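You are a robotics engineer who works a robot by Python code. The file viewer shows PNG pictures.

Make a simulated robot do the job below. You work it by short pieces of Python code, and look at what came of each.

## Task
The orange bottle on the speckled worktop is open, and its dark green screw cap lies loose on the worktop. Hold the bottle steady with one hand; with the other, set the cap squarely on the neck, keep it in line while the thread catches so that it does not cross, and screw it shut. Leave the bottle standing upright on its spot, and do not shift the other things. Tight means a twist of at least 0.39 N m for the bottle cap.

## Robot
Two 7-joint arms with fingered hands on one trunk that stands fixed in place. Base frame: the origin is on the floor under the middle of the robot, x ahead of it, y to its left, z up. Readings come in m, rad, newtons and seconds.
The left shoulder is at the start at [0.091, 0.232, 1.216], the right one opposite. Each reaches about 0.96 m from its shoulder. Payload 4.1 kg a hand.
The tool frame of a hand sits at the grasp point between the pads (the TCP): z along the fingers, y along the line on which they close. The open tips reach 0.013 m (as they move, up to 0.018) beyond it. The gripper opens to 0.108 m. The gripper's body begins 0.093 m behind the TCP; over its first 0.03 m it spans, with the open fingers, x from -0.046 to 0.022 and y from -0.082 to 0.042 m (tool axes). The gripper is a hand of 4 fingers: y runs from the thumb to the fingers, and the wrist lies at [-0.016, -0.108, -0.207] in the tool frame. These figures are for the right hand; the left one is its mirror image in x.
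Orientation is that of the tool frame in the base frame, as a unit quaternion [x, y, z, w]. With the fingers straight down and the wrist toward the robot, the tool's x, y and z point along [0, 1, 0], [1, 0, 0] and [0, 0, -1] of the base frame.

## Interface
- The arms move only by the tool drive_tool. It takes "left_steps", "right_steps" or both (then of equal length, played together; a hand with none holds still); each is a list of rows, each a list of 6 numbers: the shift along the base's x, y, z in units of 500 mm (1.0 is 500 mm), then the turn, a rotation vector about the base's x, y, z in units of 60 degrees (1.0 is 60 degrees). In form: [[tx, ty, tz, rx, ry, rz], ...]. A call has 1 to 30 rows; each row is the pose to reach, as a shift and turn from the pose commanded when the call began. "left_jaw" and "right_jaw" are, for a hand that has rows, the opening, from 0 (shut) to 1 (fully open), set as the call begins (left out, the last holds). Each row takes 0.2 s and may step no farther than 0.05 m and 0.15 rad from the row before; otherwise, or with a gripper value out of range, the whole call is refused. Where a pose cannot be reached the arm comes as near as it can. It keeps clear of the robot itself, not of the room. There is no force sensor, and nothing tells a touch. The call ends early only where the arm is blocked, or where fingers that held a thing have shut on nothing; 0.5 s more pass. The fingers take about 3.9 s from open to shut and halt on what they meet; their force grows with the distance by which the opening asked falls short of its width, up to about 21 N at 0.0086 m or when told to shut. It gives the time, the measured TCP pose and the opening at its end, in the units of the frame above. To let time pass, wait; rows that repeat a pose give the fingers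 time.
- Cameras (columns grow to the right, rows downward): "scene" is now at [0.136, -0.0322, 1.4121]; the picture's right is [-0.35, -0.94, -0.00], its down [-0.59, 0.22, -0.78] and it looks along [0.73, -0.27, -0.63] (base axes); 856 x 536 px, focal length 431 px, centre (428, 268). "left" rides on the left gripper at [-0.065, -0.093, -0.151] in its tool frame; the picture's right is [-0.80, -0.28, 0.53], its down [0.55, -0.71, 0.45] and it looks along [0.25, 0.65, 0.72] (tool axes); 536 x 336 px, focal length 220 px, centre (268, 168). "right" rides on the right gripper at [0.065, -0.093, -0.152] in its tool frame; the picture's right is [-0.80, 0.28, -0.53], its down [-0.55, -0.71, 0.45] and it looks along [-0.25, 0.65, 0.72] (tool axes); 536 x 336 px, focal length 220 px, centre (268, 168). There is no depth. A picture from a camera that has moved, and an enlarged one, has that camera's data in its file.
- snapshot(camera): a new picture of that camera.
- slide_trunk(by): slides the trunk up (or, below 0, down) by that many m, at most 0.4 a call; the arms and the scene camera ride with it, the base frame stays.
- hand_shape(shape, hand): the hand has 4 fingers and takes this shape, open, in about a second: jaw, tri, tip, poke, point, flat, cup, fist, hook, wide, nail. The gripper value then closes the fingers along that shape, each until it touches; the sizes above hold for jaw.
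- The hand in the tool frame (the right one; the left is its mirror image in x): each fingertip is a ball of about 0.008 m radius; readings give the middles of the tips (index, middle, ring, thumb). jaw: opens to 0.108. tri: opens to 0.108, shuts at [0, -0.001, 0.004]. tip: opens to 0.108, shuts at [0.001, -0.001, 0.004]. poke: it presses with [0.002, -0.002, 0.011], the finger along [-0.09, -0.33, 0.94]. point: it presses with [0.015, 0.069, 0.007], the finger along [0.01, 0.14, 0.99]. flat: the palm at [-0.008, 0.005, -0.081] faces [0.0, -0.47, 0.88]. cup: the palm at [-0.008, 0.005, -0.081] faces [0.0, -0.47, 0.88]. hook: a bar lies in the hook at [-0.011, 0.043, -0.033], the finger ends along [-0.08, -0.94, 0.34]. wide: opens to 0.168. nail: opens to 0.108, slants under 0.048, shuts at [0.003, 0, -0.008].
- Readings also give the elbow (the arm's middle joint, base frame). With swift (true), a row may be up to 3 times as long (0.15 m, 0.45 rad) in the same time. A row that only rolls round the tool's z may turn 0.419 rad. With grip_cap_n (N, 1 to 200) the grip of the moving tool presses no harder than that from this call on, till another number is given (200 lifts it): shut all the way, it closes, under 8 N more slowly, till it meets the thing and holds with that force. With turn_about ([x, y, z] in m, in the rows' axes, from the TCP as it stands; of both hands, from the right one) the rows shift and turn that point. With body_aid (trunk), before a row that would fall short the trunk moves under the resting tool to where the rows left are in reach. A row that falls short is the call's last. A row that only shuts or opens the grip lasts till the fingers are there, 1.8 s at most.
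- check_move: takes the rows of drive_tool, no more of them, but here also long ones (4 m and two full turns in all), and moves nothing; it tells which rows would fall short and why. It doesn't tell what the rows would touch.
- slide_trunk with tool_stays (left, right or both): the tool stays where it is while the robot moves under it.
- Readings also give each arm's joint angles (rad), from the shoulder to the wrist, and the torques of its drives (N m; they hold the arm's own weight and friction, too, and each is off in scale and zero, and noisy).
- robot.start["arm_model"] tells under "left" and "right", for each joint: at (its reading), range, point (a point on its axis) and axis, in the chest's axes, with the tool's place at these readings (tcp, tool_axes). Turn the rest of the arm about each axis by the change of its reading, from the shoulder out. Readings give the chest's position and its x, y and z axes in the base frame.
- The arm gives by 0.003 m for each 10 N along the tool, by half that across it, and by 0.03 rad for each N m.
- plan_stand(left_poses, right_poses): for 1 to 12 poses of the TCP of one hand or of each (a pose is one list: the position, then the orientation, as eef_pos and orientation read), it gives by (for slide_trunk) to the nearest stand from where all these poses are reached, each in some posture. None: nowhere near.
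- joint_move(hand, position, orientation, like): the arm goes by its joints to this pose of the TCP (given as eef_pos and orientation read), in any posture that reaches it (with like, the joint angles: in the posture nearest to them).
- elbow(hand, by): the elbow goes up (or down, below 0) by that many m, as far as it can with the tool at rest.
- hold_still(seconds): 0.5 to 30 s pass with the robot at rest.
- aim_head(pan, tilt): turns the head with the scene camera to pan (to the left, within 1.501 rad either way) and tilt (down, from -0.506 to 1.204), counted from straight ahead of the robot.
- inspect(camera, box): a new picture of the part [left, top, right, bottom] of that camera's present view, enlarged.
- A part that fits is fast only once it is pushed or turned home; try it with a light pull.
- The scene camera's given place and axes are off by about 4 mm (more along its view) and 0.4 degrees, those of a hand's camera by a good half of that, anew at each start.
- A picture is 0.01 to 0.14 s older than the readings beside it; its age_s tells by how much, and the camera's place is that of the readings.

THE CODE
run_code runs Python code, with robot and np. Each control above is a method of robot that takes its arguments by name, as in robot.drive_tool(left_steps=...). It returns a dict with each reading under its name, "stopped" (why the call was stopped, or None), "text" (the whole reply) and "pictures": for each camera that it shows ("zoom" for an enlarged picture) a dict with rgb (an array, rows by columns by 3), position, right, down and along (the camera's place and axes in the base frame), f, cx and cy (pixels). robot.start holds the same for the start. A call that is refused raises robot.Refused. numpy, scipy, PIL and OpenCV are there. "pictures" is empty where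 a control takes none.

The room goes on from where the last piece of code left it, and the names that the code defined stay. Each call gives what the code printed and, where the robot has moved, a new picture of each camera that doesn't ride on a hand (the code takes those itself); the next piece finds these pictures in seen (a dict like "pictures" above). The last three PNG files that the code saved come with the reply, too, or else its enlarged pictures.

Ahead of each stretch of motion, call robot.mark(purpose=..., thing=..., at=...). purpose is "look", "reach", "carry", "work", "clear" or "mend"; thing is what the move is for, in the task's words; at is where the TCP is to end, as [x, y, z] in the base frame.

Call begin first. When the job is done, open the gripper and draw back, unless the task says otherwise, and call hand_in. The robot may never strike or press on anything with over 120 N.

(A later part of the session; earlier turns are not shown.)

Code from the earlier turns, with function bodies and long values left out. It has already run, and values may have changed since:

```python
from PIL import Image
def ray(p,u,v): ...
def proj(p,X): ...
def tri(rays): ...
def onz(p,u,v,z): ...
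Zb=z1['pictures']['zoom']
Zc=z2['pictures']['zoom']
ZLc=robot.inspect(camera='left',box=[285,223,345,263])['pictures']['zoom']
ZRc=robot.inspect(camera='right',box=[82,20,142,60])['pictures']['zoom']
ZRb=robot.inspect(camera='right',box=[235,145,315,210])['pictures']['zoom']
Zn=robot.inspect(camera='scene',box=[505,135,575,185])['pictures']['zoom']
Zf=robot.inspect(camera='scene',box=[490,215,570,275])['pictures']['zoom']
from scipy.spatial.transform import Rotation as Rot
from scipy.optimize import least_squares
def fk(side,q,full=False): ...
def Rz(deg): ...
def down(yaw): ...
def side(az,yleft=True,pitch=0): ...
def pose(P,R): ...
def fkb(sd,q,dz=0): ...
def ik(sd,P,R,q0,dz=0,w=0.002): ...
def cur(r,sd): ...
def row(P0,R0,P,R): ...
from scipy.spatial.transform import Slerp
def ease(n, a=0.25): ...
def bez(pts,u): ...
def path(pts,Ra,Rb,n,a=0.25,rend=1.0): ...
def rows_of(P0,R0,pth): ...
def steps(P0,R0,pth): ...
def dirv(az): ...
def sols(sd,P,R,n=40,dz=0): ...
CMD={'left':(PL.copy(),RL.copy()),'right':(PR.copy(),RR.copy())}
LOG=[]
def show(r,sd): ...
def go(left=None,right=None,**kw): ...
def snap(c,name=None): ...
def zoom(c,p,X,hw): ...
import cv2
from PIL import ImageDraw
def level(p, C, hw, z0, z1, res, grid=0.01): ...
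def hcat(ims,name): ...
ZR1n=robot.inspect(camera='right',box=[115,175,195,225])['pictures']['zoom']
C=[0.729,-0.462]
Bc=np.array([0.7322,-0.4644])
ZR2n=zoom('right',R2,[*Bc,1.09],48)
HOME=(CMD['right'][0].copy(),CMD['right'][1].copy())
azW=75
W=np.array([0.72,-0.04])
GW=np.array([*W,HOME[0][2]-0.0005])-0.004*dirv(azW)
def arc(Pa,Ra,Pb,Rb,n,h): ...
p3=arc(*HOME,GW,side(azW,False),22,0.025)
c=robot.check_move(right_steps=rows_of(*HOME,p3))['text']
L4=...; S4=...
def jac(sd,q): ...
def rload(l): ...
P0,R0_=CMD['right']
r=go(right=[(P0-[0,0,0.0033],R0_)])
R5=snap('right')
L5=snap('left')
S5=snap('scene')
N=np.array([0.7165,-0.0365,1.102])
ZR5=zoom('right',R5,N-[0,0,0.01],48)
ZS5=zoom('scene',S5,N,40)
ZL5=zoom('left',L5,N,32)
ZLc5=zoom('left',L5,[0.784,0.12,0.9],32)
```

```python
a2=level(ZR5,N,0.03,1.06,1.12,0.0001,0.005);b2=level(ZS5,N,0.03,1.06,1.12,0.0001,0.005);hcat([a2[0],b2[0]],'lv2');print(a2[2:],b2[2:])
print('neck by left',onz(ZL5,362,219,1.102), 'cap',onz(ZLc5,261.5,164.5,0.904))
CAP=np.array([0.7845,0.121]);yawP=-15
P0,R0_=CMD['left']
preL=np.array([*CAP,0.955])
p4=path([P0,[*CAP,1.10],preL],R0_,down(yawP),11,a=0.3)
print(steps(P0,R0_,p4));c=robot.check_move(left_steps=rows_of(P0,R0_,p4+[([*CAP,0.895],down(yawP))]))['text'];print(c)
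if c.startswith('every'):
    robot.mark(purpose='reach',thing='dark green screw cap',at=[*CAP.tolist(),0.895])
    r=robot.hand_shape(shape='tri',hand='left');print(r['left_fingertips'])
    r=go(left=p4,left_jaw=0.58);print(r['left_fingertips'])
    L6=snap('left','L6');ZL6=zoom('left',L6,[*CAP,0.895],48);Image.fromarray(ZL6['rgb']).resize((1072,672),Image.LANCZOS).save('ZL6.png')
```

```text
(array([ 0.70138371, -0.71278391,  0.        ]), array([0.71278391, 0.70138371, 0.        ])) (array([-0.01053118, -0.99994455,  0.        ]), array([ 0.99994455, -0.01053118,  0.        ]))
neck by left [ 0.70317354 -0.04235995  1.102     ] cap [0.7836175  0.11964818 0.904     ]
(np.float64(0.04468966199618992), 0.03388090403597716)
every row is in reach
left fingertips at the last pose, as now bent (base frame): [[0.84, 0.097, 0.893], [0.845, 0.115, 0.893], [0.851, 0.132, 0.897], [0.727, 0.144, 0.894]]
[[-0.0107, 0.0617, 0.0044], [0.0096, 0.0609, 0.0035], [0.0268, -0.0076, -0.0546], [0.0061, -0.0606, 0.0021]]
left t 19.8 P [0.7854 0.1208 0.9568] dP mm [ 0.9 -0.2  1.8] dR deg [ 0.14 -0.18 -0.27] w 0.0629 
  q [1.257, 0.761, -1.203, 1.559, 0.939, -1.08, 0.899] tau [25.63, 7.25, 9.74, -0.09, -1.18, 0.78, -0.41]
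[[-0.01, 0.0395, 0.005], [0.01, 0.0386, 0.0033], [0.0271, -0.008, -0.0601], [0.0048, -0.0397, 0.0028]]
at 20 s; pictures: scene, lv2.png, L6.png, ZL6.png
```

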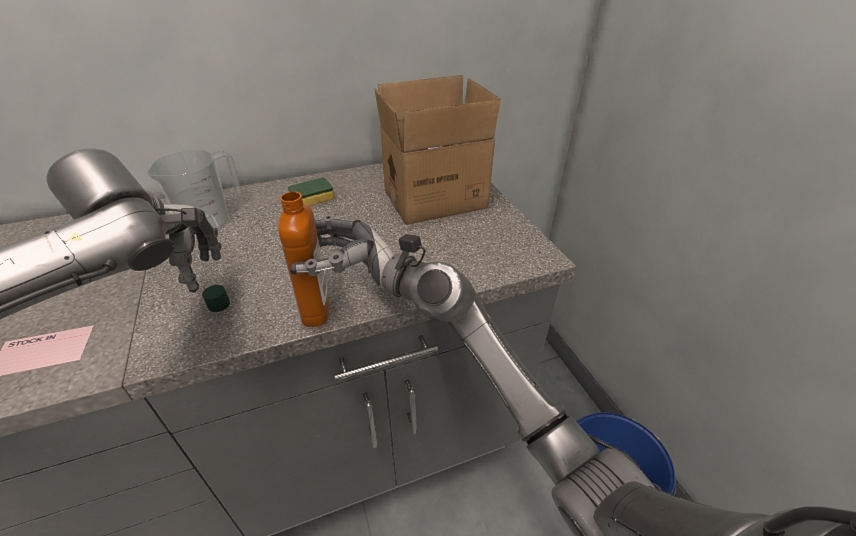

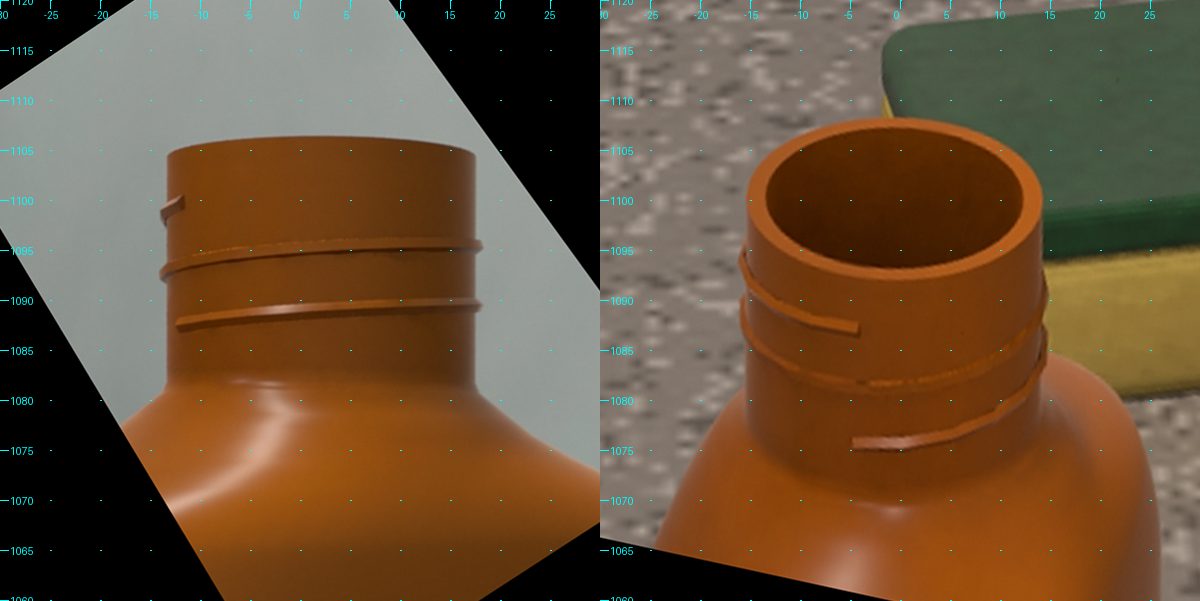

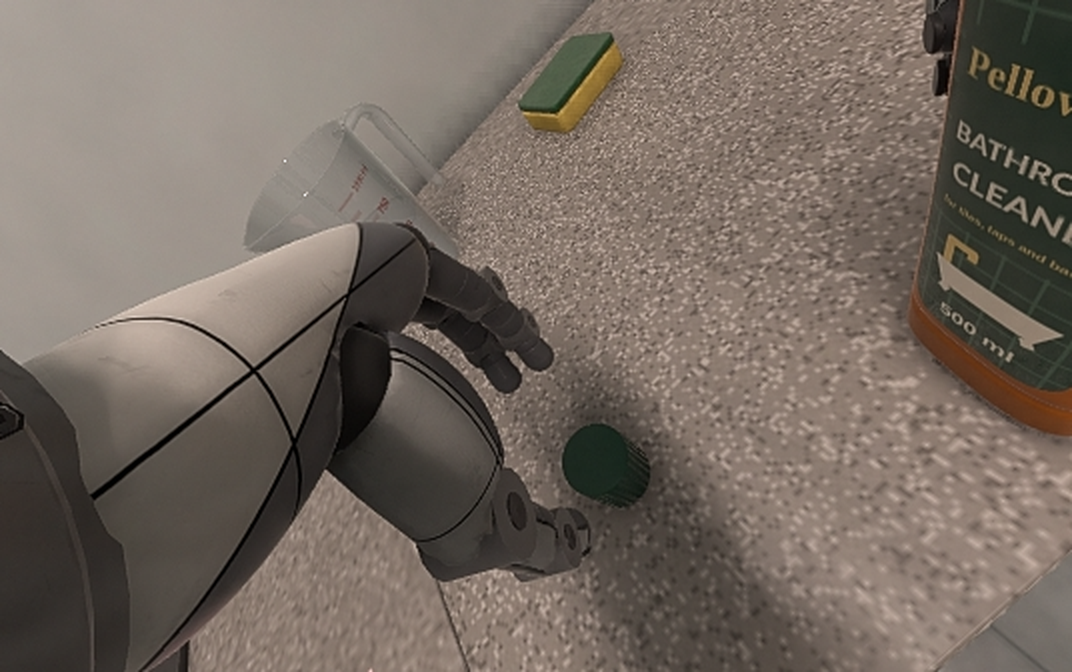

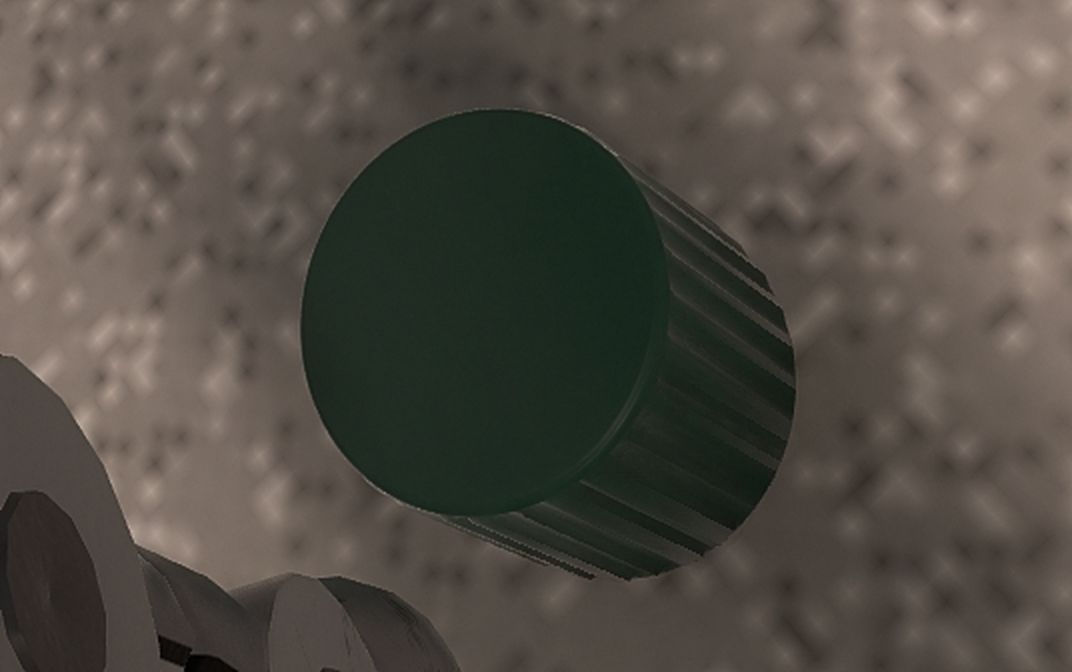

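```python
def tips(r,sd):
    P,R=cur(r,sd);return P+np.array(r[sd+'_fingertips'])@R.T
def overlay(p,pts,rad=0.008,sc=1,gain=1.0):
    im=Image.fromarray(np.clip(p['rgb']*gain,0,255).astype(np.uint8));im=im.resize((im.width*sc,im.height*sc),Image.LANCZOS);dr=ImageDraw.Draw(im)
    for X in pts:
        d=X-p['position'];D=np.linalg.norm(d);d/=D;e1=np.cross(d,[0,0,1.]);e1/=np.linalg.norm(e1);e2=np.cross(d,e1)
        t=np.linspace(0,2*np.pi,40);uv=proj(p,X+rad*(np.outer(np.cos(t),e1)+np.outer(np.sin(t),e2)))*sc
        dr.line([tuple(x) for x in uv],fill='cyan')
    return im
r6=r
T=tips(r,'left')
ZL6t=robot.inspect(camera='left',box=[165,150,405,300])['pictures']['zoom']
overlay(ZL6t,T[[0,1,3]],sc=2,gain=1.6).save('o1.png')
S6=snap('scene');ZS6=zoom('scene',S6,[*CAP,0.935],70)
overlay(ZS6,T[[0,1,3]],gain=1.4).save('o2.png')
R6=snap('right');ZR6t=robot.inspect(camera='right',box=[140,140,396,300])['pictures']['zoom']
overlay(ZR6t,tips(r,'right'),sc=2,gain=1.4).save('o3.png')
print(tri([ray(ZL6,243,156),ray(Zc,404,210)]),tri([ray(ZL6,243,156),ray(ZLc5,261.5,164.5),ray(ZRc,264,133),ray(Zc,404,210)]))
for z in(0.898,0.902,0.906):
    print(z,onz(ZL6,243,156,z),np.linalg.norm(onz(ZL6,308,76,z)-onz(ZL6,194,247,z)))
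```

```text
(array([0.78042051, 0.121844  , 0.91228763]), [0.0018726119010198312, 0.0018726119010197527]) (array([0.78426958, 0.12047853, 0.90727342]), [0.0010695177038880122, 0.0022879504747593264, 0.003940632032448438, 0.004643656357477826])
0.898 [0.78807774 0.12272944 0.898     ] 0.03797246674831398
0.902 [0.78598338 0.12195543 0.902     ] 0.037252609558772506
0.906 [0.78388901 0.12118141 0.906     ] 0.03653275236923098
at 20 s; pictures: o1.png, o2.png, o3.png
```

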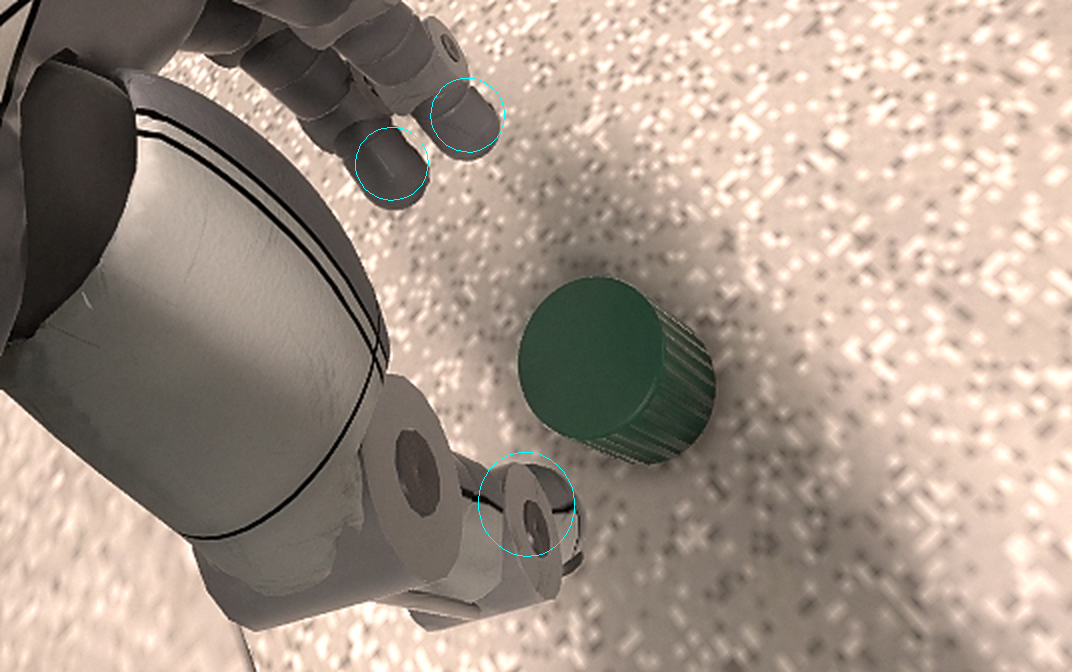

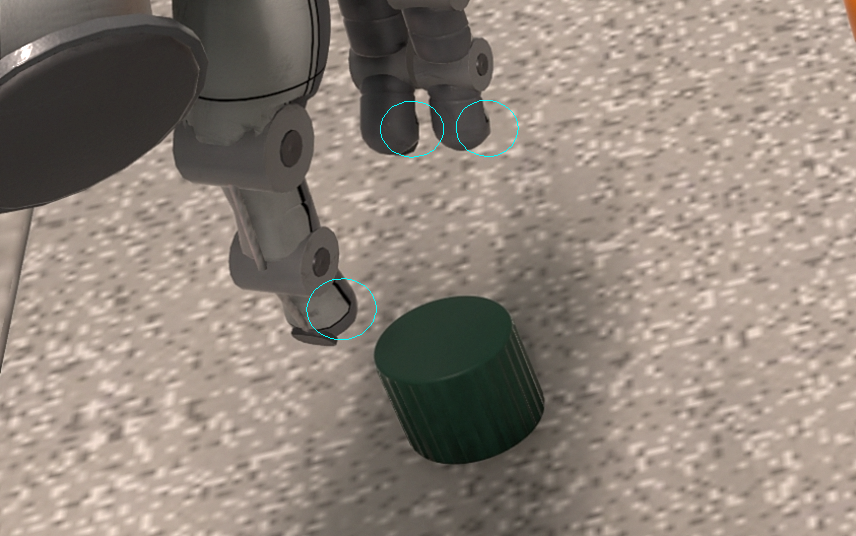

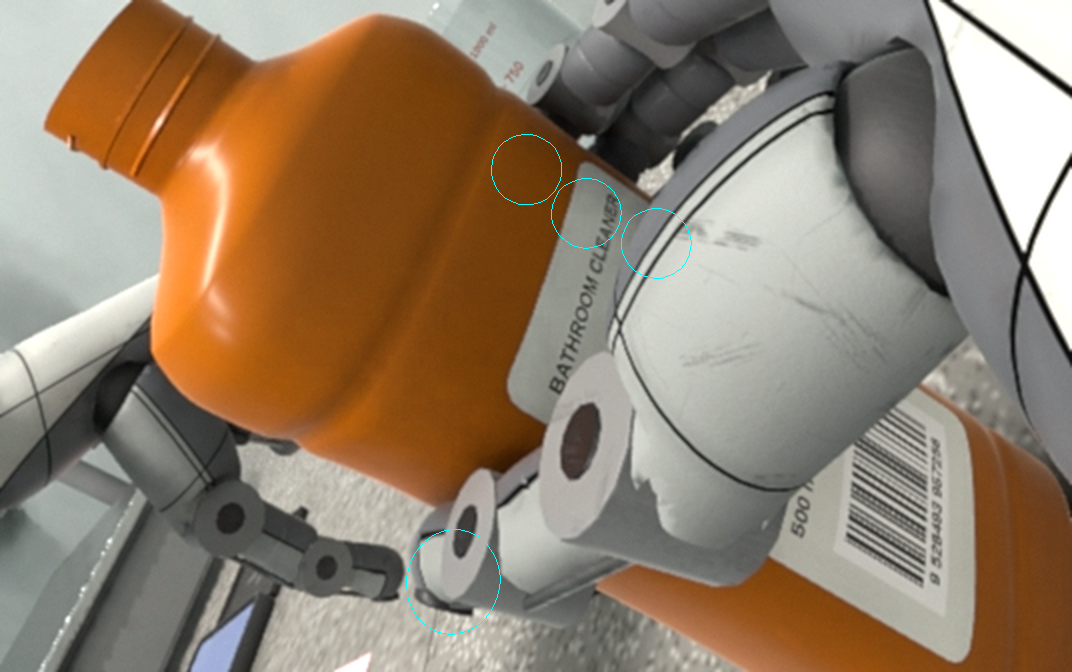

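```python
def corr(p,e,n=None):
    M=np.stack([p['right'],p['down'],p['along']],1)
    M2=M@Rot.from_rotvec(e[3:6]).as_matrix()
    q=dict(p);q['position']=p['position']+M@e[:3]+(0 if n is None else n[:3])
    if n is not None: M2=Rot.from_rotvec(n[3:]).as_matrix()@M2
    q['right'],q['down'],q['along']=M2.T;return q
def ortho(p,C,hw,res,z):
    a=np.arange(-hw,hw,res);X=np.stack([C[0]+a[None,:]+0*a[:,None],C[1]+a[:,None]+0*a[None,:],z+0*a[None,:]*a[:,None]],-1)
    uv=proj(p,X).astype(np.float32)-0.5;H,Wd=p['rgb'].shape[:2]
    ok=(uv[...,0]>0)&(uv[...,0]<Wd-1)&(uv[...,1]>0)&(uv[...,1]<H-1)
    g=cv2.remap(p['rgb'].mean(2).astype(np.float32),uv[...,0],uv[...,1],cv2.INTER_CUBIC)
    g=cv2.GaussianBlur(g,(0,0),1.5)/(cv2.GaussianBlur(g,(0,0),8)+5)
    return g,ok
def matches(pa,pb,cs,z=0.873,res=0.0005):
    out=[]
    for c in cs:
        t,ok=ortho(pa,c,0.012,res,z)
        if not ok.all():continue
        g,ok2=ortho(pb,c,0.028,res,z)
        if ok2.mean()<0.6:continue
        m=cv2.matchTemplate(g,t,cv2.TM_CCOEFF_NORMED);_,mx,_,l=cv2.minMaxLoc(m)
        if mx>0.72:
            d=(np.array(l)-32)*res
            out.append((proj(pa,[*c,z]),proj(pb,[c[0]+d[0],c[1]+d[1],z]),d,mx))
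    if out:
        md=np.median([o[2] for o in out],0);out=[o for o in out if np.linalg.norm(o[2]-md)<0.003];print(len(out),md*1e3)
    else: print(0)
    return out[::max(1,len(out)//6)]
PIC={'Zc':(Zc,0,'s0'),'Zb':(Zb,0,'s0'),'Zf':(Zf,0,'s0'),'Zn':(Zn,0,'s0'),'ZS5':(ZS5,0,'s5'),'ZS6':(ZS6,0,'s6'),'ZLc':(ZLc,1,'l0'),'ZLc5':(ZLc5,1,'l5'),'ZL5':(ZL5,1,'l5'),'ZL6':(ZL6,1,'l6'),'ZL6t':(ZL6t,1,'l6'),'ZRc':(ZRc,2,'r0'),'ZRb':(ZRb,2,'r0'),'ZR1n':(ZR1n,2,'r1'),'ZR2n':(ZR2n,2,'r2'),'ZR5':(ZR5,2,'r5')}
cs=[(0.785+i*0.015,0.12+j*0.015) for i in range(-6,8) for j in range(-6,7) if np.hypot(i,j)>2.2]
cb=[(0.70+i*0.012,-0.47+j*0.012) for i in range(-2,10) for j in range(-5,12)]
MT=[]
for a_,b_,c_ in[('ZL6t','ZS6',cs),('ZL6t','ZLc',cs),('ZL6t','ZRc',cs),('ZLc','Zc',cs),('ZRc','Zc',cs),('ZRb','Zb',cb)]:
    print(a_,b_,end=' ');MT+=[(a_,b_,m[0],m[1]) for m in matches(PIC[a_][0],PIC[b_][0],c_)]
def lvpix(p,C,a,z):
    C=np.array([C[0],C[1],0.]);d=C-p['position'];d[2]=0;d/=np.linalg.norm(d);e=np.array([d[1],-d[0],0]);return proj(p,C+a*1e-3*e+[0,0,z*1e-3])
# rim end points (left, right) per picture; thing 0: neck at home, 1: neck at W, 2: cap
RIM=[(0,'ZR1n',lvpix(ZR1n,C,-11.0,1101.8),lvpix(ZR1n,C,18.3,1101.7)),(0,'Zn',lvpix(Zn,C,-15.2,1105.2),lvpix(Zn,C,14.0,1105.2)),(0,'ZR2n',lvpix(ZR2n,Bc,-14.8,1102.9),lvpix(ZR2n,Bc,15.1,1102.7)),
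 (1,'ZR5',lvpix(ZR5,N,-13.3,1104.1),lvpix(ZR5,N,17.5,1104.1)),(1,'ZS5',lvpix(ZS5,N,-15.3,1100.2),lvpix(ZS5,N,14.3,1100.2))]
PT=[(1,'ZL5',(362,219)),(2,'ZL6',(243,156)),(2,'ZLc5',(261.5,164.5)),(2,'ZLc',(258,160)),(2,'ZRc',(264,133)),(2,'Zc',(404,210)),(2,'ZS6',(443,339))]
TP=[('ZL6t',T[0],(232,61.5)),('ZL6t',T[1],(196,86)),('ZS6',T[0],(461,123)),('ZS6',T[1],(390,127))]
keys=sorted({v[2] for v in PIC.values()})
def unpack(x):
    E=x[:18].reshape(3,6);X=x[18:27].reshape(3,3);zt,D=x[27:29];Nn=x[29:].reshape(-1,6)
    return E,X,zt,D,Nn,{k:corr(p,E[c],Nn[keys.index(n)]) for k,(p,c,n) in PIC.items()}
def res(x):
    E,X,zt,D,Nn,Q=unpack(x);o=[]
    o+=list(E[0]/[.003,.003,.006,.005,.005,.005])+list(E[1]/[.0017,.0017,.003,.003,.003,.003])+list(E[2]/[.0017,.0017,.003,.003,.003,.003])+list((Nn/[.0007,.0007,.0007,.001,.001,.001]).ravel())
    for a_,b_,ua,ub in MT: o+=list((onz(Q[a_],*ua,zt)-onz(Q[b_],*ub,zt))[:2]/0.0006)
    for i,k,ua,ub in RIM:
        o_,da=ray(Q[k],*ua);_,db=ray(Q[k],*ub);m=da+db;m/=np.linalg.norm(m)
        o+=list(np.cross(X[i]-o_,m)/0.0003)+[(np.linalg.norm(da-db)*np.linalg.norm(X[i]-o_)-D)/0.00015]
    for i,k,u in PT: o_,d=ray(Q[k],*u);o+=list(np.cross(X[i]-o_,d)/0.0005)
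    for k,P,u in TP: o_,d=ray(Q[k],*u);o+=list(np.cross(P-o_,d)/0.0015)
    return np.array(o)
x0=np.r_[np.zeros(18),*Bc,1.102,*N,*CAP,0.905,0.873,0.0293,np.zeros(6*len(keys))]
sol=least_squares(res,x0,x_scale=1e-3)
E,X,zt,D,Nn,Q=unpack(sol.x);sd_=np.sqrt(np.diag(np.linalg.inv(sol.jac.T@sol.jac)))
print('chi',2*sol.cost,len(sol.fun)-len(x0));print((E*1e3).round(1));print(X.round(4),zt,D,(sd_[18:29]*1e3).round(1));print((Nn*1e3).round(1))
```

```text
ZL6t ZS6 43 [4.5 4. ]
ZL6t ZLc 5 [-2.  -0.5]
ZL6t ZRc 17 [ 3.  -3.5]
ZLc Zc 15 [6. 5.]
ZRc Zc 25 [1.5 8. ]
ZRb Zb 95 [3. 2.]
chi 28.035552085103735 128
[[ 4.3 -0.1  5.  -2.7  0.7  2.9]
 [ 0.2 -1.8  2.8  2.4 -0.6 -0.1]
 [-1.   2.7 -1.7  0.7  0.4  0.2]]
[[ 0.7258 -0.4642  1.1017]
 [ 0.7071 -0.0427  1.102 ]
 [ 0.788   0.1198  0.9034]] 0.8704222469207576 0.02899869249231081 [1.6 0.8 0.9 1.4 0.8 1.1 1.7 0.8 1.7 1.7 0.1]
[[ 0.3 -0.3 -0.  -0.4 -0.4 -0.3]
 [ 0.2  0.3  0.3  0.5 -0.1  0.3]
 [-0.2 -0.1 -0.3 -0.1  0.2 -0.1]
 [ 0.3  0.1  0.2  0.  -0.4 -0. ]
 [-0.2  0.   0.3  0.1 -0.2  0.1]
 [ 0.2 -0.2 -0.2 -0.   0.1 -0.1]
 [-0.6  0.8 -0.2 -0.1  0.   0.3]
 [-0.   0.1 -0.1  0.3  0.1  0.1]
 [ 0.1 -0.4  0.  -0.2 -0.1 -0.4]
 [-0.   0.1 -0.   0.   0.   0.2]]
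at 20 s; pictures: none, as the robot has not moved
```

```python
CI={'scene':0,'left':1,'right':2}
def csnap(c,name=None): return corr(snap(c,name),E[CI[c]])
def czoom(c,Xp,hw):
    return corr(zoom(c,csnap(c),Xp,hw),E[CI[c]])
NECK=X[1].copy();CAPT=X[2].copy()
P0,R0_=CMD['left']
GL=np.array([CAPT[0]-0.0007,CAPT[1]+0.0002,0.8925])
r=go(left=path([P0,GL],R0_,R0_,5,a=0.35))
rOpen=r
Z=czoom('left',CAPT,70);overlay(Z,[CAPT],0.001,sc=2,gain=1.5).save('o1.png');ZL7=Z
r=go(left=[CMD['left']],left_jaw=0.0);print(r['left_fingertips'])
rGrip=r
Z=czoom('left',CAPT,70);overlay(Z,list(tips(r,'left')[[0,1,3]]),sc=2,gain=1.5).save('o2.png');ZL8=Z
ZS8=czoom('scene',CAPT,45);overlay(ZS8,[CAPT],0.001,gain=1.4).save('o3.png')
```

```text
left t 21.3 P [0.7855 0.1209 0.8943] dP mm [-1.8  0.9  1.8] dR deg [ 0.14 -0.18 -0.27] w 0.0629 
  q [1.185, 0.723, -1.246, 1.508, 0.859, -0.997, 0.922] tau [25.98, 7.14, 9.63, 0.36, -1.28, 0.91, -0.35]
left t 23.4 P [0.7857 0.1208 0.8945] dP mm [-1.6  0.8  2. ] dR deg [ 0.14 -0.18 -0.27] w 0.0267 
  q [1.187, 0.721, -1.246, 1.508, 0.859, -0.997, 0.922] tau [25.08, 7.08, 10.05, 0.87, -1.23, 0.8, -0.34]
[[-0.01, 0.0196, 0.0044], [0.008, 0.02, 0.0044], [0.0268, -0.0086, -0.0642], [0.0023, -0.0249, 0.0024]]
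at 23 s; pictures: scene, o1.png, o2.png, o3.png
```

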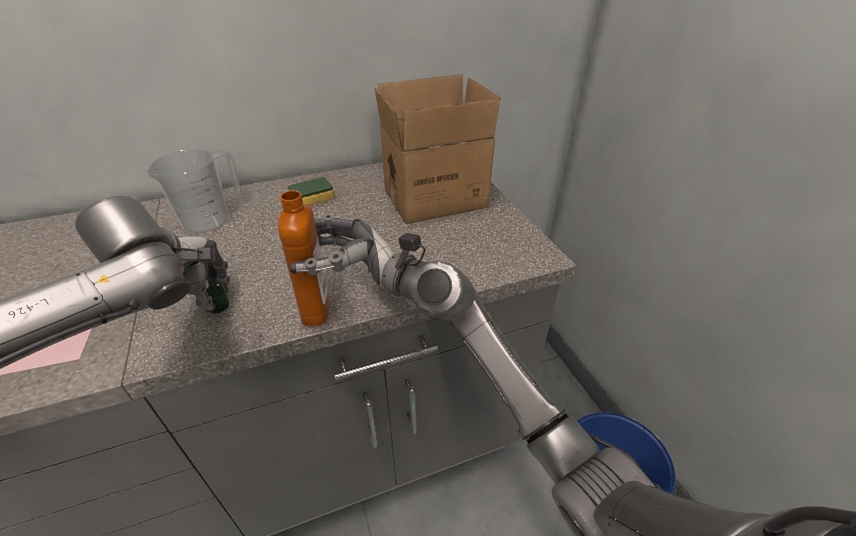

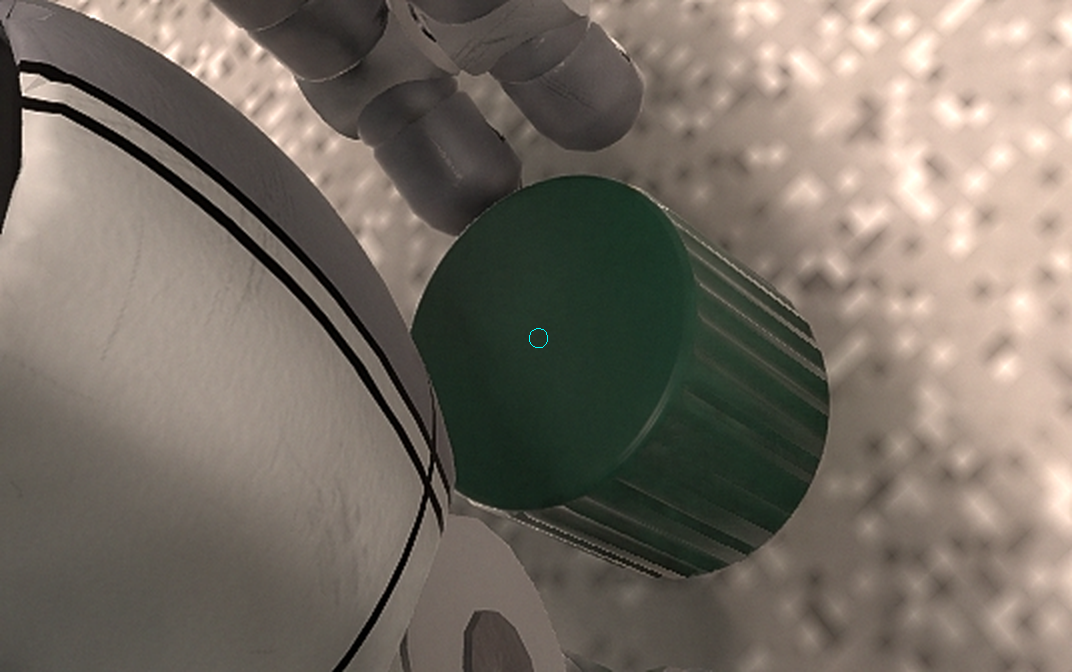

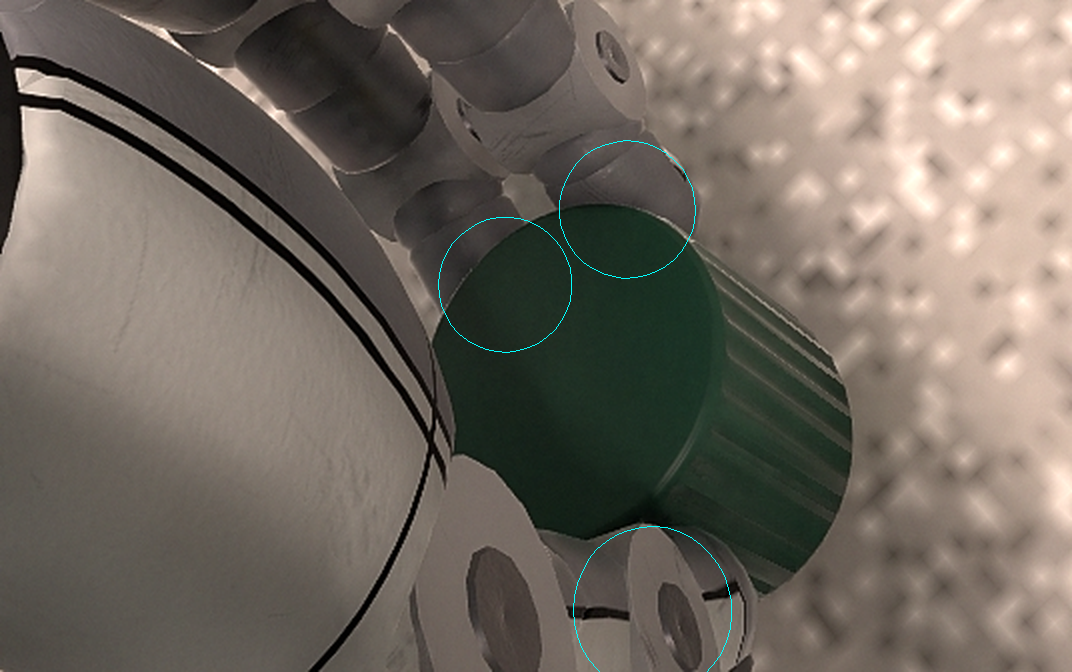

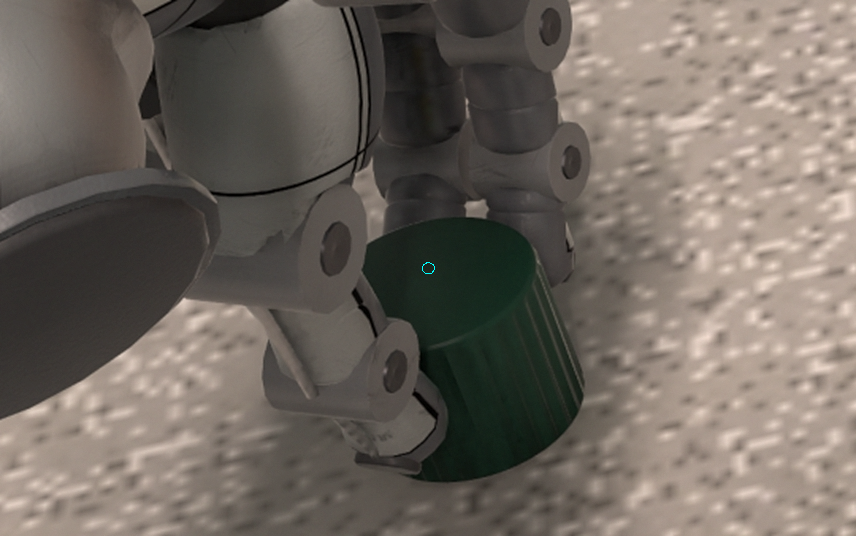

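```python
P0,R0_=CMD['left']
capT=np.array([-0.001,-0.002,0.0])
yaw0=70
H=np.array([NECK[0],NECK[1],1.133])-down(yaw0)@capT
ctrl=[P0,P0+[0,0,0.20],np.array([0.765,0.07,1.20]),H+[0,0,0.055],H]
uu=np.linspace(0,1,400);pp=np.array([bez(ctrl,u) for u in uu]);sl=np.r_[0,np.cumsum(np.linalg.norm(np.diff(pp,axis=0),axis=1))]
n=21;p5=[]
for i,e_ in enumerate(ease(n,0.3)):
    u=np.interp(e_*sl[-1],sl,uu);k=np.clip(((i+1)/n-0.2)/0.8,0,1);k=k*k*(3-2*k)
    p5.append((bez(ctrl,u),down(yawP+(yaw0-yawP)*k)))
print(steps(P0,R0_,p5),[(round(np.linalg.norm(P[:2]-NECK[:2]),3),round(P[2],3)) for P,R in p5])
chk=p5+[(H-[0,0,0.02],down(y)) for y in (70,45,20,-5,-30,-55,-80,-100)]
c=robot.check_move(left_steps=rows_of(P0,R0_,chk))['text'];print(c)
if c.startswith('every'):
    robot.mark(purpose='carry',thing='dark green screw cap',at=[float(NECK[0]),float(NECK[1]),1.112])
    r=go(left=p5);print(r['left_fingertips'],rload(r))
    def views(name='lv',zc=1.12):
        Cc=np.array([NECK[0],NECK[1],zc])
        V={'right':czoom('right',Cc,125),'scene':czoom('scene',Cc,60),'left':czoom('left',Cc,90)}
        o=[level(V[k],NECK,0.036,zc-0.05,zc+0.04,0.00015,0.005) for k in V]
        hcat([Image.fromarray(np.clip(np.asarray(x[0])*1.5,0,255).astype(np.uint8)) for x in o],name)
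        return V,o
    V9,o9=views();r9=r;print([x[2].round(3) for x in o9])
```

```text
(np.float64(0.027197886918626586), 0.13228281456294438) [(np.float64(0.181), np.float64(0.895)), (np.float64(0.181), np.float64(0.901)), (np.float64(0.181), np.float64(0.912)), (np.float64(0.181), np.float64(0.927)), (np.float64(0.18), np.float64(0.946)), (np.float64(0.178), np.float64(0.97)), (np.float64(0.174), np.float64(0.997)), (np.float64(0.169), np.float64(1.024)), (np.float64(0.163), np.float64(1.05)), (np.float64(0.154), np.float64(1.076)), (np.float64(0.142), np.float64(1.1)), (np.float64(0.127), np.float64(1.123)), (np.float64(0.109), np.float64(1.143)), (np.float64(0.087), np.float64(1.159)), (np.float64(0.061), np.float64(1.167)), (np.float64(0.037), np.float64(1.167)), (np.float64(0.019), np.float64(1.161)), (np.float64(0.008), np.float64(1.151)), (np.float64(0.003), np.float64(1.142)), (np.float64(0.002), np.float64(1.135)), (np.float64(0.002), np.float64(1.133))]
every row is in reach
left fingertips at the last pose, as now bent (base frame): [[0.693, -0.057, 1.111], [0.712, -0.061, 1.111], [0.734, -0.037, 1.179], [0.712, -0.016, 1.112]]
left t 28.8 P [ 0.7074 -0.0394  1.1341] dP mm [0.5 1.1 1.1] dR deg [ 0.11 -0.02 -0.15] w 0.0248 
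  q [1.979, 0.25, -1.606, 1.101, 1.625, -1.897, 2.347] tau [24.52, 9.95, 6.16, -5.13, -1.37, -0.18, -0.39]
[[-0.0101, 0.0196, 0.0047], [0.0098, 0.0185, 0.0042], [0.0276, -0.0056, -0.0708], [0.0023, -0.0249, 0.0024]] -2.99
[array([ 0.697, -0.717,  0.   ]), array([-0.01, -1.  ,  0.  ]), array([0.961, 0.277, 0.   ])]
at 29 s; pictures: scene, lv.png
```

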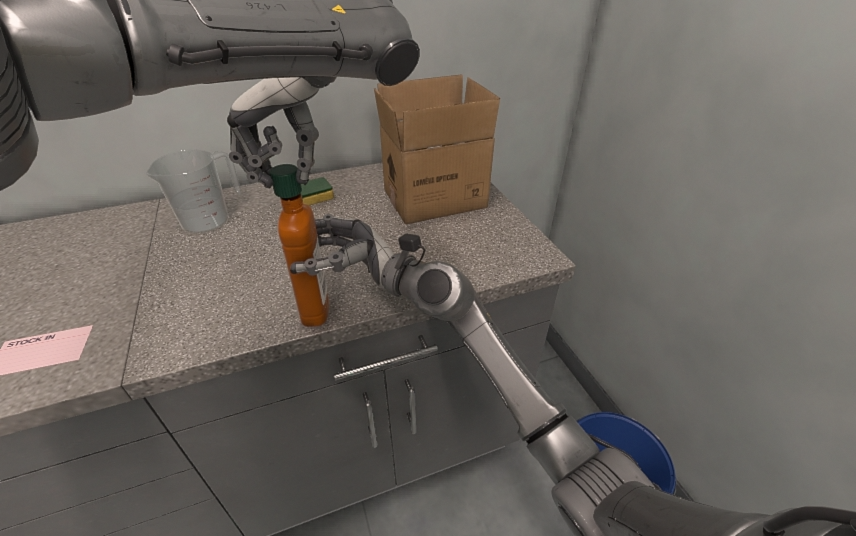

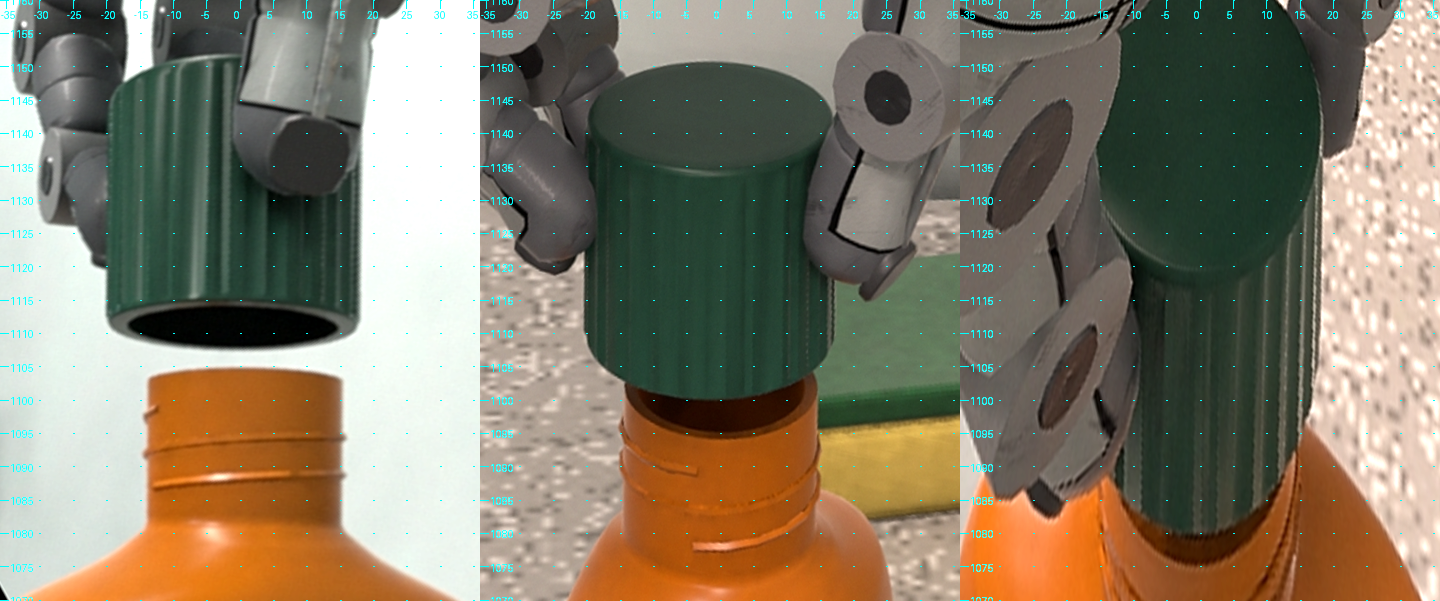

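```python
SIG=np.array([0.6,0.5,0.4,0.4,0.06,0.06,0.03])
def fz(l,ref):
    J=jac('left',l['left_joint angles']);d=np.array(l['left_joint torques'])-np.array(ref['left_joint torques'])
    a=J[:,2]/SIG;return round(float(-(a@(d/SIG))/(a@a)),1)
capT=np.array([-0.0005,-0.0019,0.0])
P0,R0_=CMD['left'];sh=np.array([0.001,-0.0016,0])
r=go(left=[(P0+sh*0.8-[0,0,0.002],R0_),(P0+sh-[0,0,0.006],R0_),(P0+sh-[0,0,0.010],R0_),(P0+sh-[0,0,0.0135],R0_),(P0+sh-[0,0,0.016],R0_)])
print('push N',fz(r,r9),'right load',rload(r),r['left_fingertips']);print(jac('left',r['left_joint angles']).round(2))
V,o=views(zc=1.11);r10=r
```

```text
left t 30.3 P [ 0.7069 -0.0413  1.1193] dP mm [-1.   0.8  2.3] dR deg [ 0.13  0.09 -0.15] w 0.0247 
  q [2.03, 0.237, -1.738, 1.117, 1.735, -1.798, 2.36] tau [24.53, 11.11, 5.31, -6.24, -1.27, -0.36, -0.43]
push N -0.1 right load -2.35 [[-0.0101, 0.0196, 0.0047], [0.0098, 0.0185, 0.0042], [0.0276, -0.0056, -0.0708], [0.0023, -0.0249, 0.0024]]
[[ 0.   -0.19  0.6  -0.   -0.96 -0.3 ]
 [ 0.26  0.48  0.28 -0.44 -0.26  0.86]
 [-0.13 -0.34  0.13 -0.89  0.19 -0.4 ]
 [-0.23 -0.11 -0.19  0.45  0.42 -0.79]
 [-0.18 -0.05 -0.14 -0.41  0.88  0.24]
 [ 0.1  -0.2  -0.07 -0.86 -0.28 -0.43]
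 [ 0.04 -0.    0.01 -0.21 -0.57  0.8 ]]
at 30 s; pictures: scene, lv.png
```

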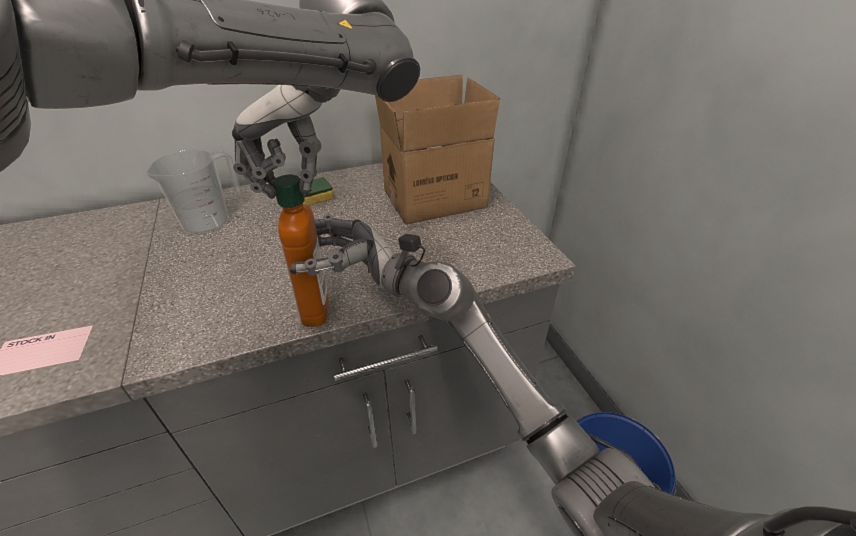

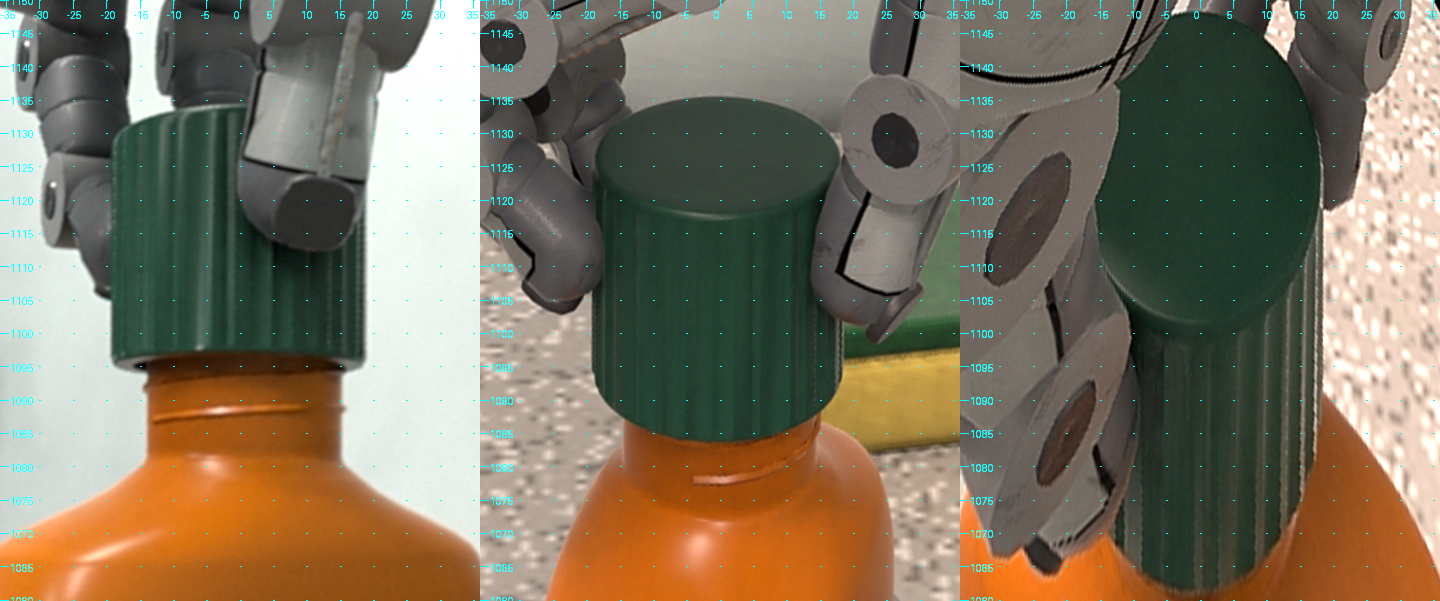

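```python
P0,R0_=CMD['left'];sh=np.array([0.0006,-0.0005,0])
r=go(left=[(P0+sh-[0,0,0.003],R0_),(P0+sh-[0,0,0.006],R0_)])
print('push N',fz(r,r10),'right load',rload(r),r['left_fingertips'])
V,o=views(zc=1.11);r11=r
```

```text
left t 31.2 P [ 0.7086 -0.0412  1.115 ] dP mm [0.1 1.4 4. ] dR deg [ 0.21 -0.15 -0.15] w 0.0248 
  q [2.023, 0.23, -1.74, 1.108, 1.728, -1.794, 2.36] tau [19.78, 8.71, 5.05, -5.13, -0.52, 0.46, -0.41]
push N 6.5 right load -2.9 [[-0.0101, 0.0196, 0.0047], [0.0098, 0.0185, 0.0042], [0.0276, -0.0056, -0.0708], [0.0023, -0.0249, 0.0024]]
at 31 s; pictures: scene, lv.png
```

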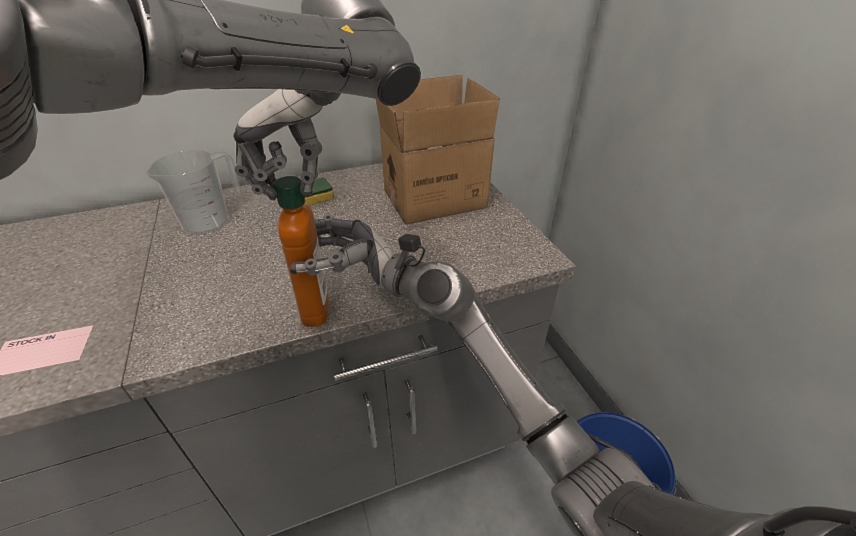

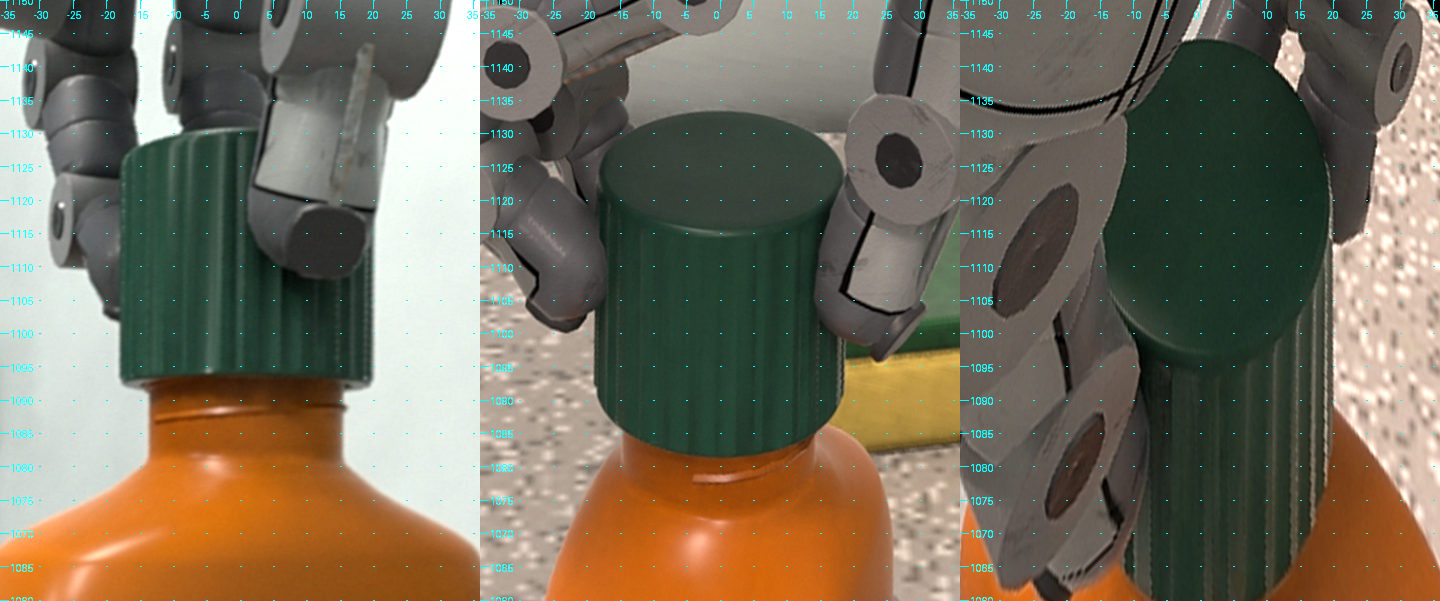

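```python
AX=CMD['left'][0]+CMD['left'][1]@capT;YAW=yaw0
def turn(to,n,dz=0.0,a=0.15,dxy=(0,0),**kw):
    global AX,YAW
    d=np.array([dxy[0],dxy[1],dz]);p=[]
    for u in ease(n,a):
        R=down(YAW+(to-YAW)*u);p.append((AX+d*u-R@capT,R))
    r=go(left=p,**kw);AX=AX+d;YAW=to
    P,R=cur(r,'left');print('  axis',(P+R@capT).round(4),'tips',r['left_fingertips']);show(r,'right');print('  rload',rload(r))
    return r
robot.mark(purpose='work',thing='dark green screw cap',at=[float(NECK[0]),float(NECK[1]),1.108])
r=turn(-10,12,dz=-0.0009)
V,o=views(zc=1.11);r12=r
```

```text
left t 34.1 P [ 0.7095 -0.0435  1.1151] dP mm [-0.8  0.8  5. ] dR deg [ 0.06 -0.25 -0.07] w 0.0244 
  q [1.943, 0.653, -1.686, 1.696, 1.309, -1.056, 1.417] tau [20.13, 5.45, 7.34, -3.43, -0.53, 0.68, -0.36]
  axis [ 0.7075 -0.0437  1.1151] tips [[-0.0101, 0.0196, 0.0047], [0.0098, 0.0185, 0.0042], [0.0276, -0.0056, -0.0708], [0.0023, -0.0249, 0.0024]]
right t 34.1 P [ 0.714  -0.0436  1.0129] dP mm [-5.   0.3  4.2] dR deg [ 0.24  0.08 -0.4 ] w 0.0685 
  q [0.422, 0.241, -0.108, 1.545, -1.908, 0.536, -2.421] tau [17.78, 3.58, 2.95, 8.47, 0.42, -0.22, -0.26]
  rload -3.57
at 34 s; pictures: scene, lv.png
```

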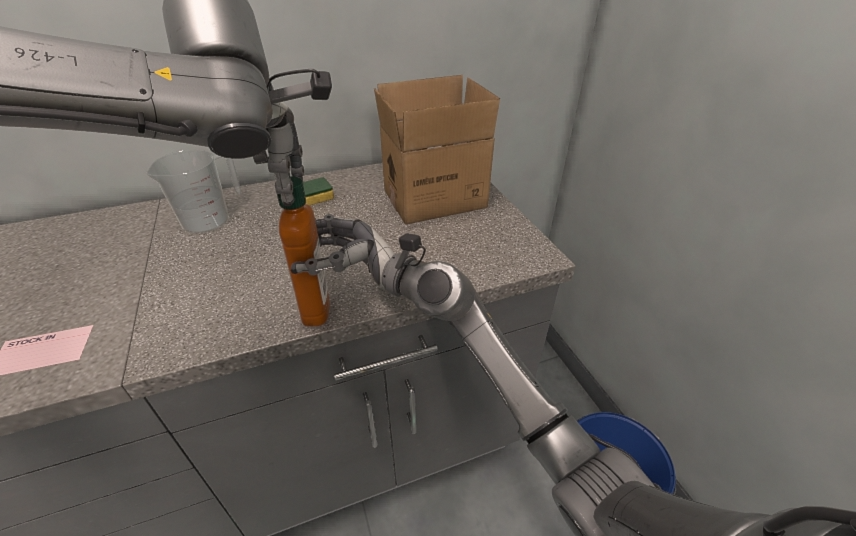

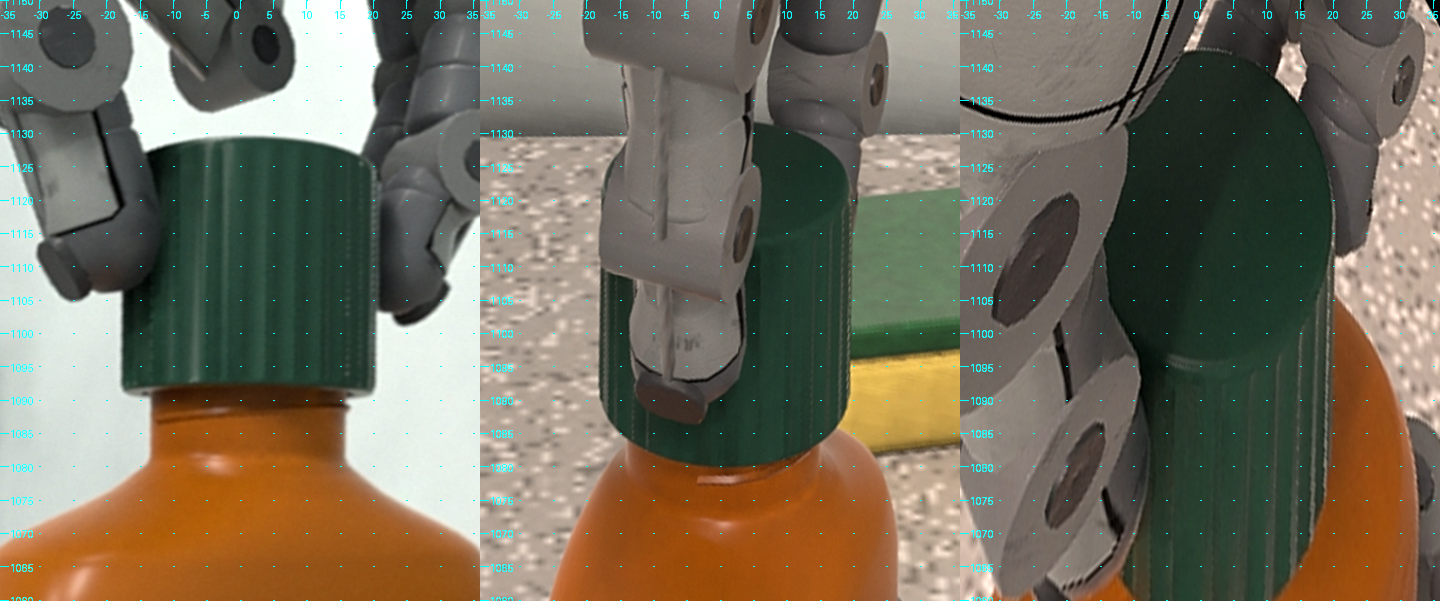

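```python
r=turn(-100,13,dz=-0.0008,dxy=(-0.0002,0.0007))
V,o=views(zc=1.11);r13=r;V13=V
```

```text
left t 37.2 P [ 0.7064 -0.0458  1.1133] dP mm [-1.9 -0.   4. ] dR deg [-0.1   0.12  0.02] w 0.024 
  q [1.676, 0.518, -1.143, 1.087, 2.114, -1.33, -0.826] tau [23.43, 5.48, 6.93, -0.48, 0.09, 0.48, -0.33]
  axis [ 0.7062 -0.0438  1.1133] tips [[-0.0101, 0.0196, 0.0047], [0.0098, 0.0185, 0.0042], [0.0276, -0.0056, -0.0708], [0.0023, -0.0249, 0.0024]]
right t 37.2 P [ 0.7138 -0.0436  1.013 ] dP mm [-5.2  0.3  4.3] dR deg [ 0.18  0.03 -0.47] w 0.0683 
  q [0.421, 0.241, -0.108, 1.546, -1.906, 0.534, -2.424] tau [18.04, 3.81, 2.14, 7.32, 0.46, -0.54, -0.34]
  rload -2.43
at 37 s; pictures: scene, lv.png
```

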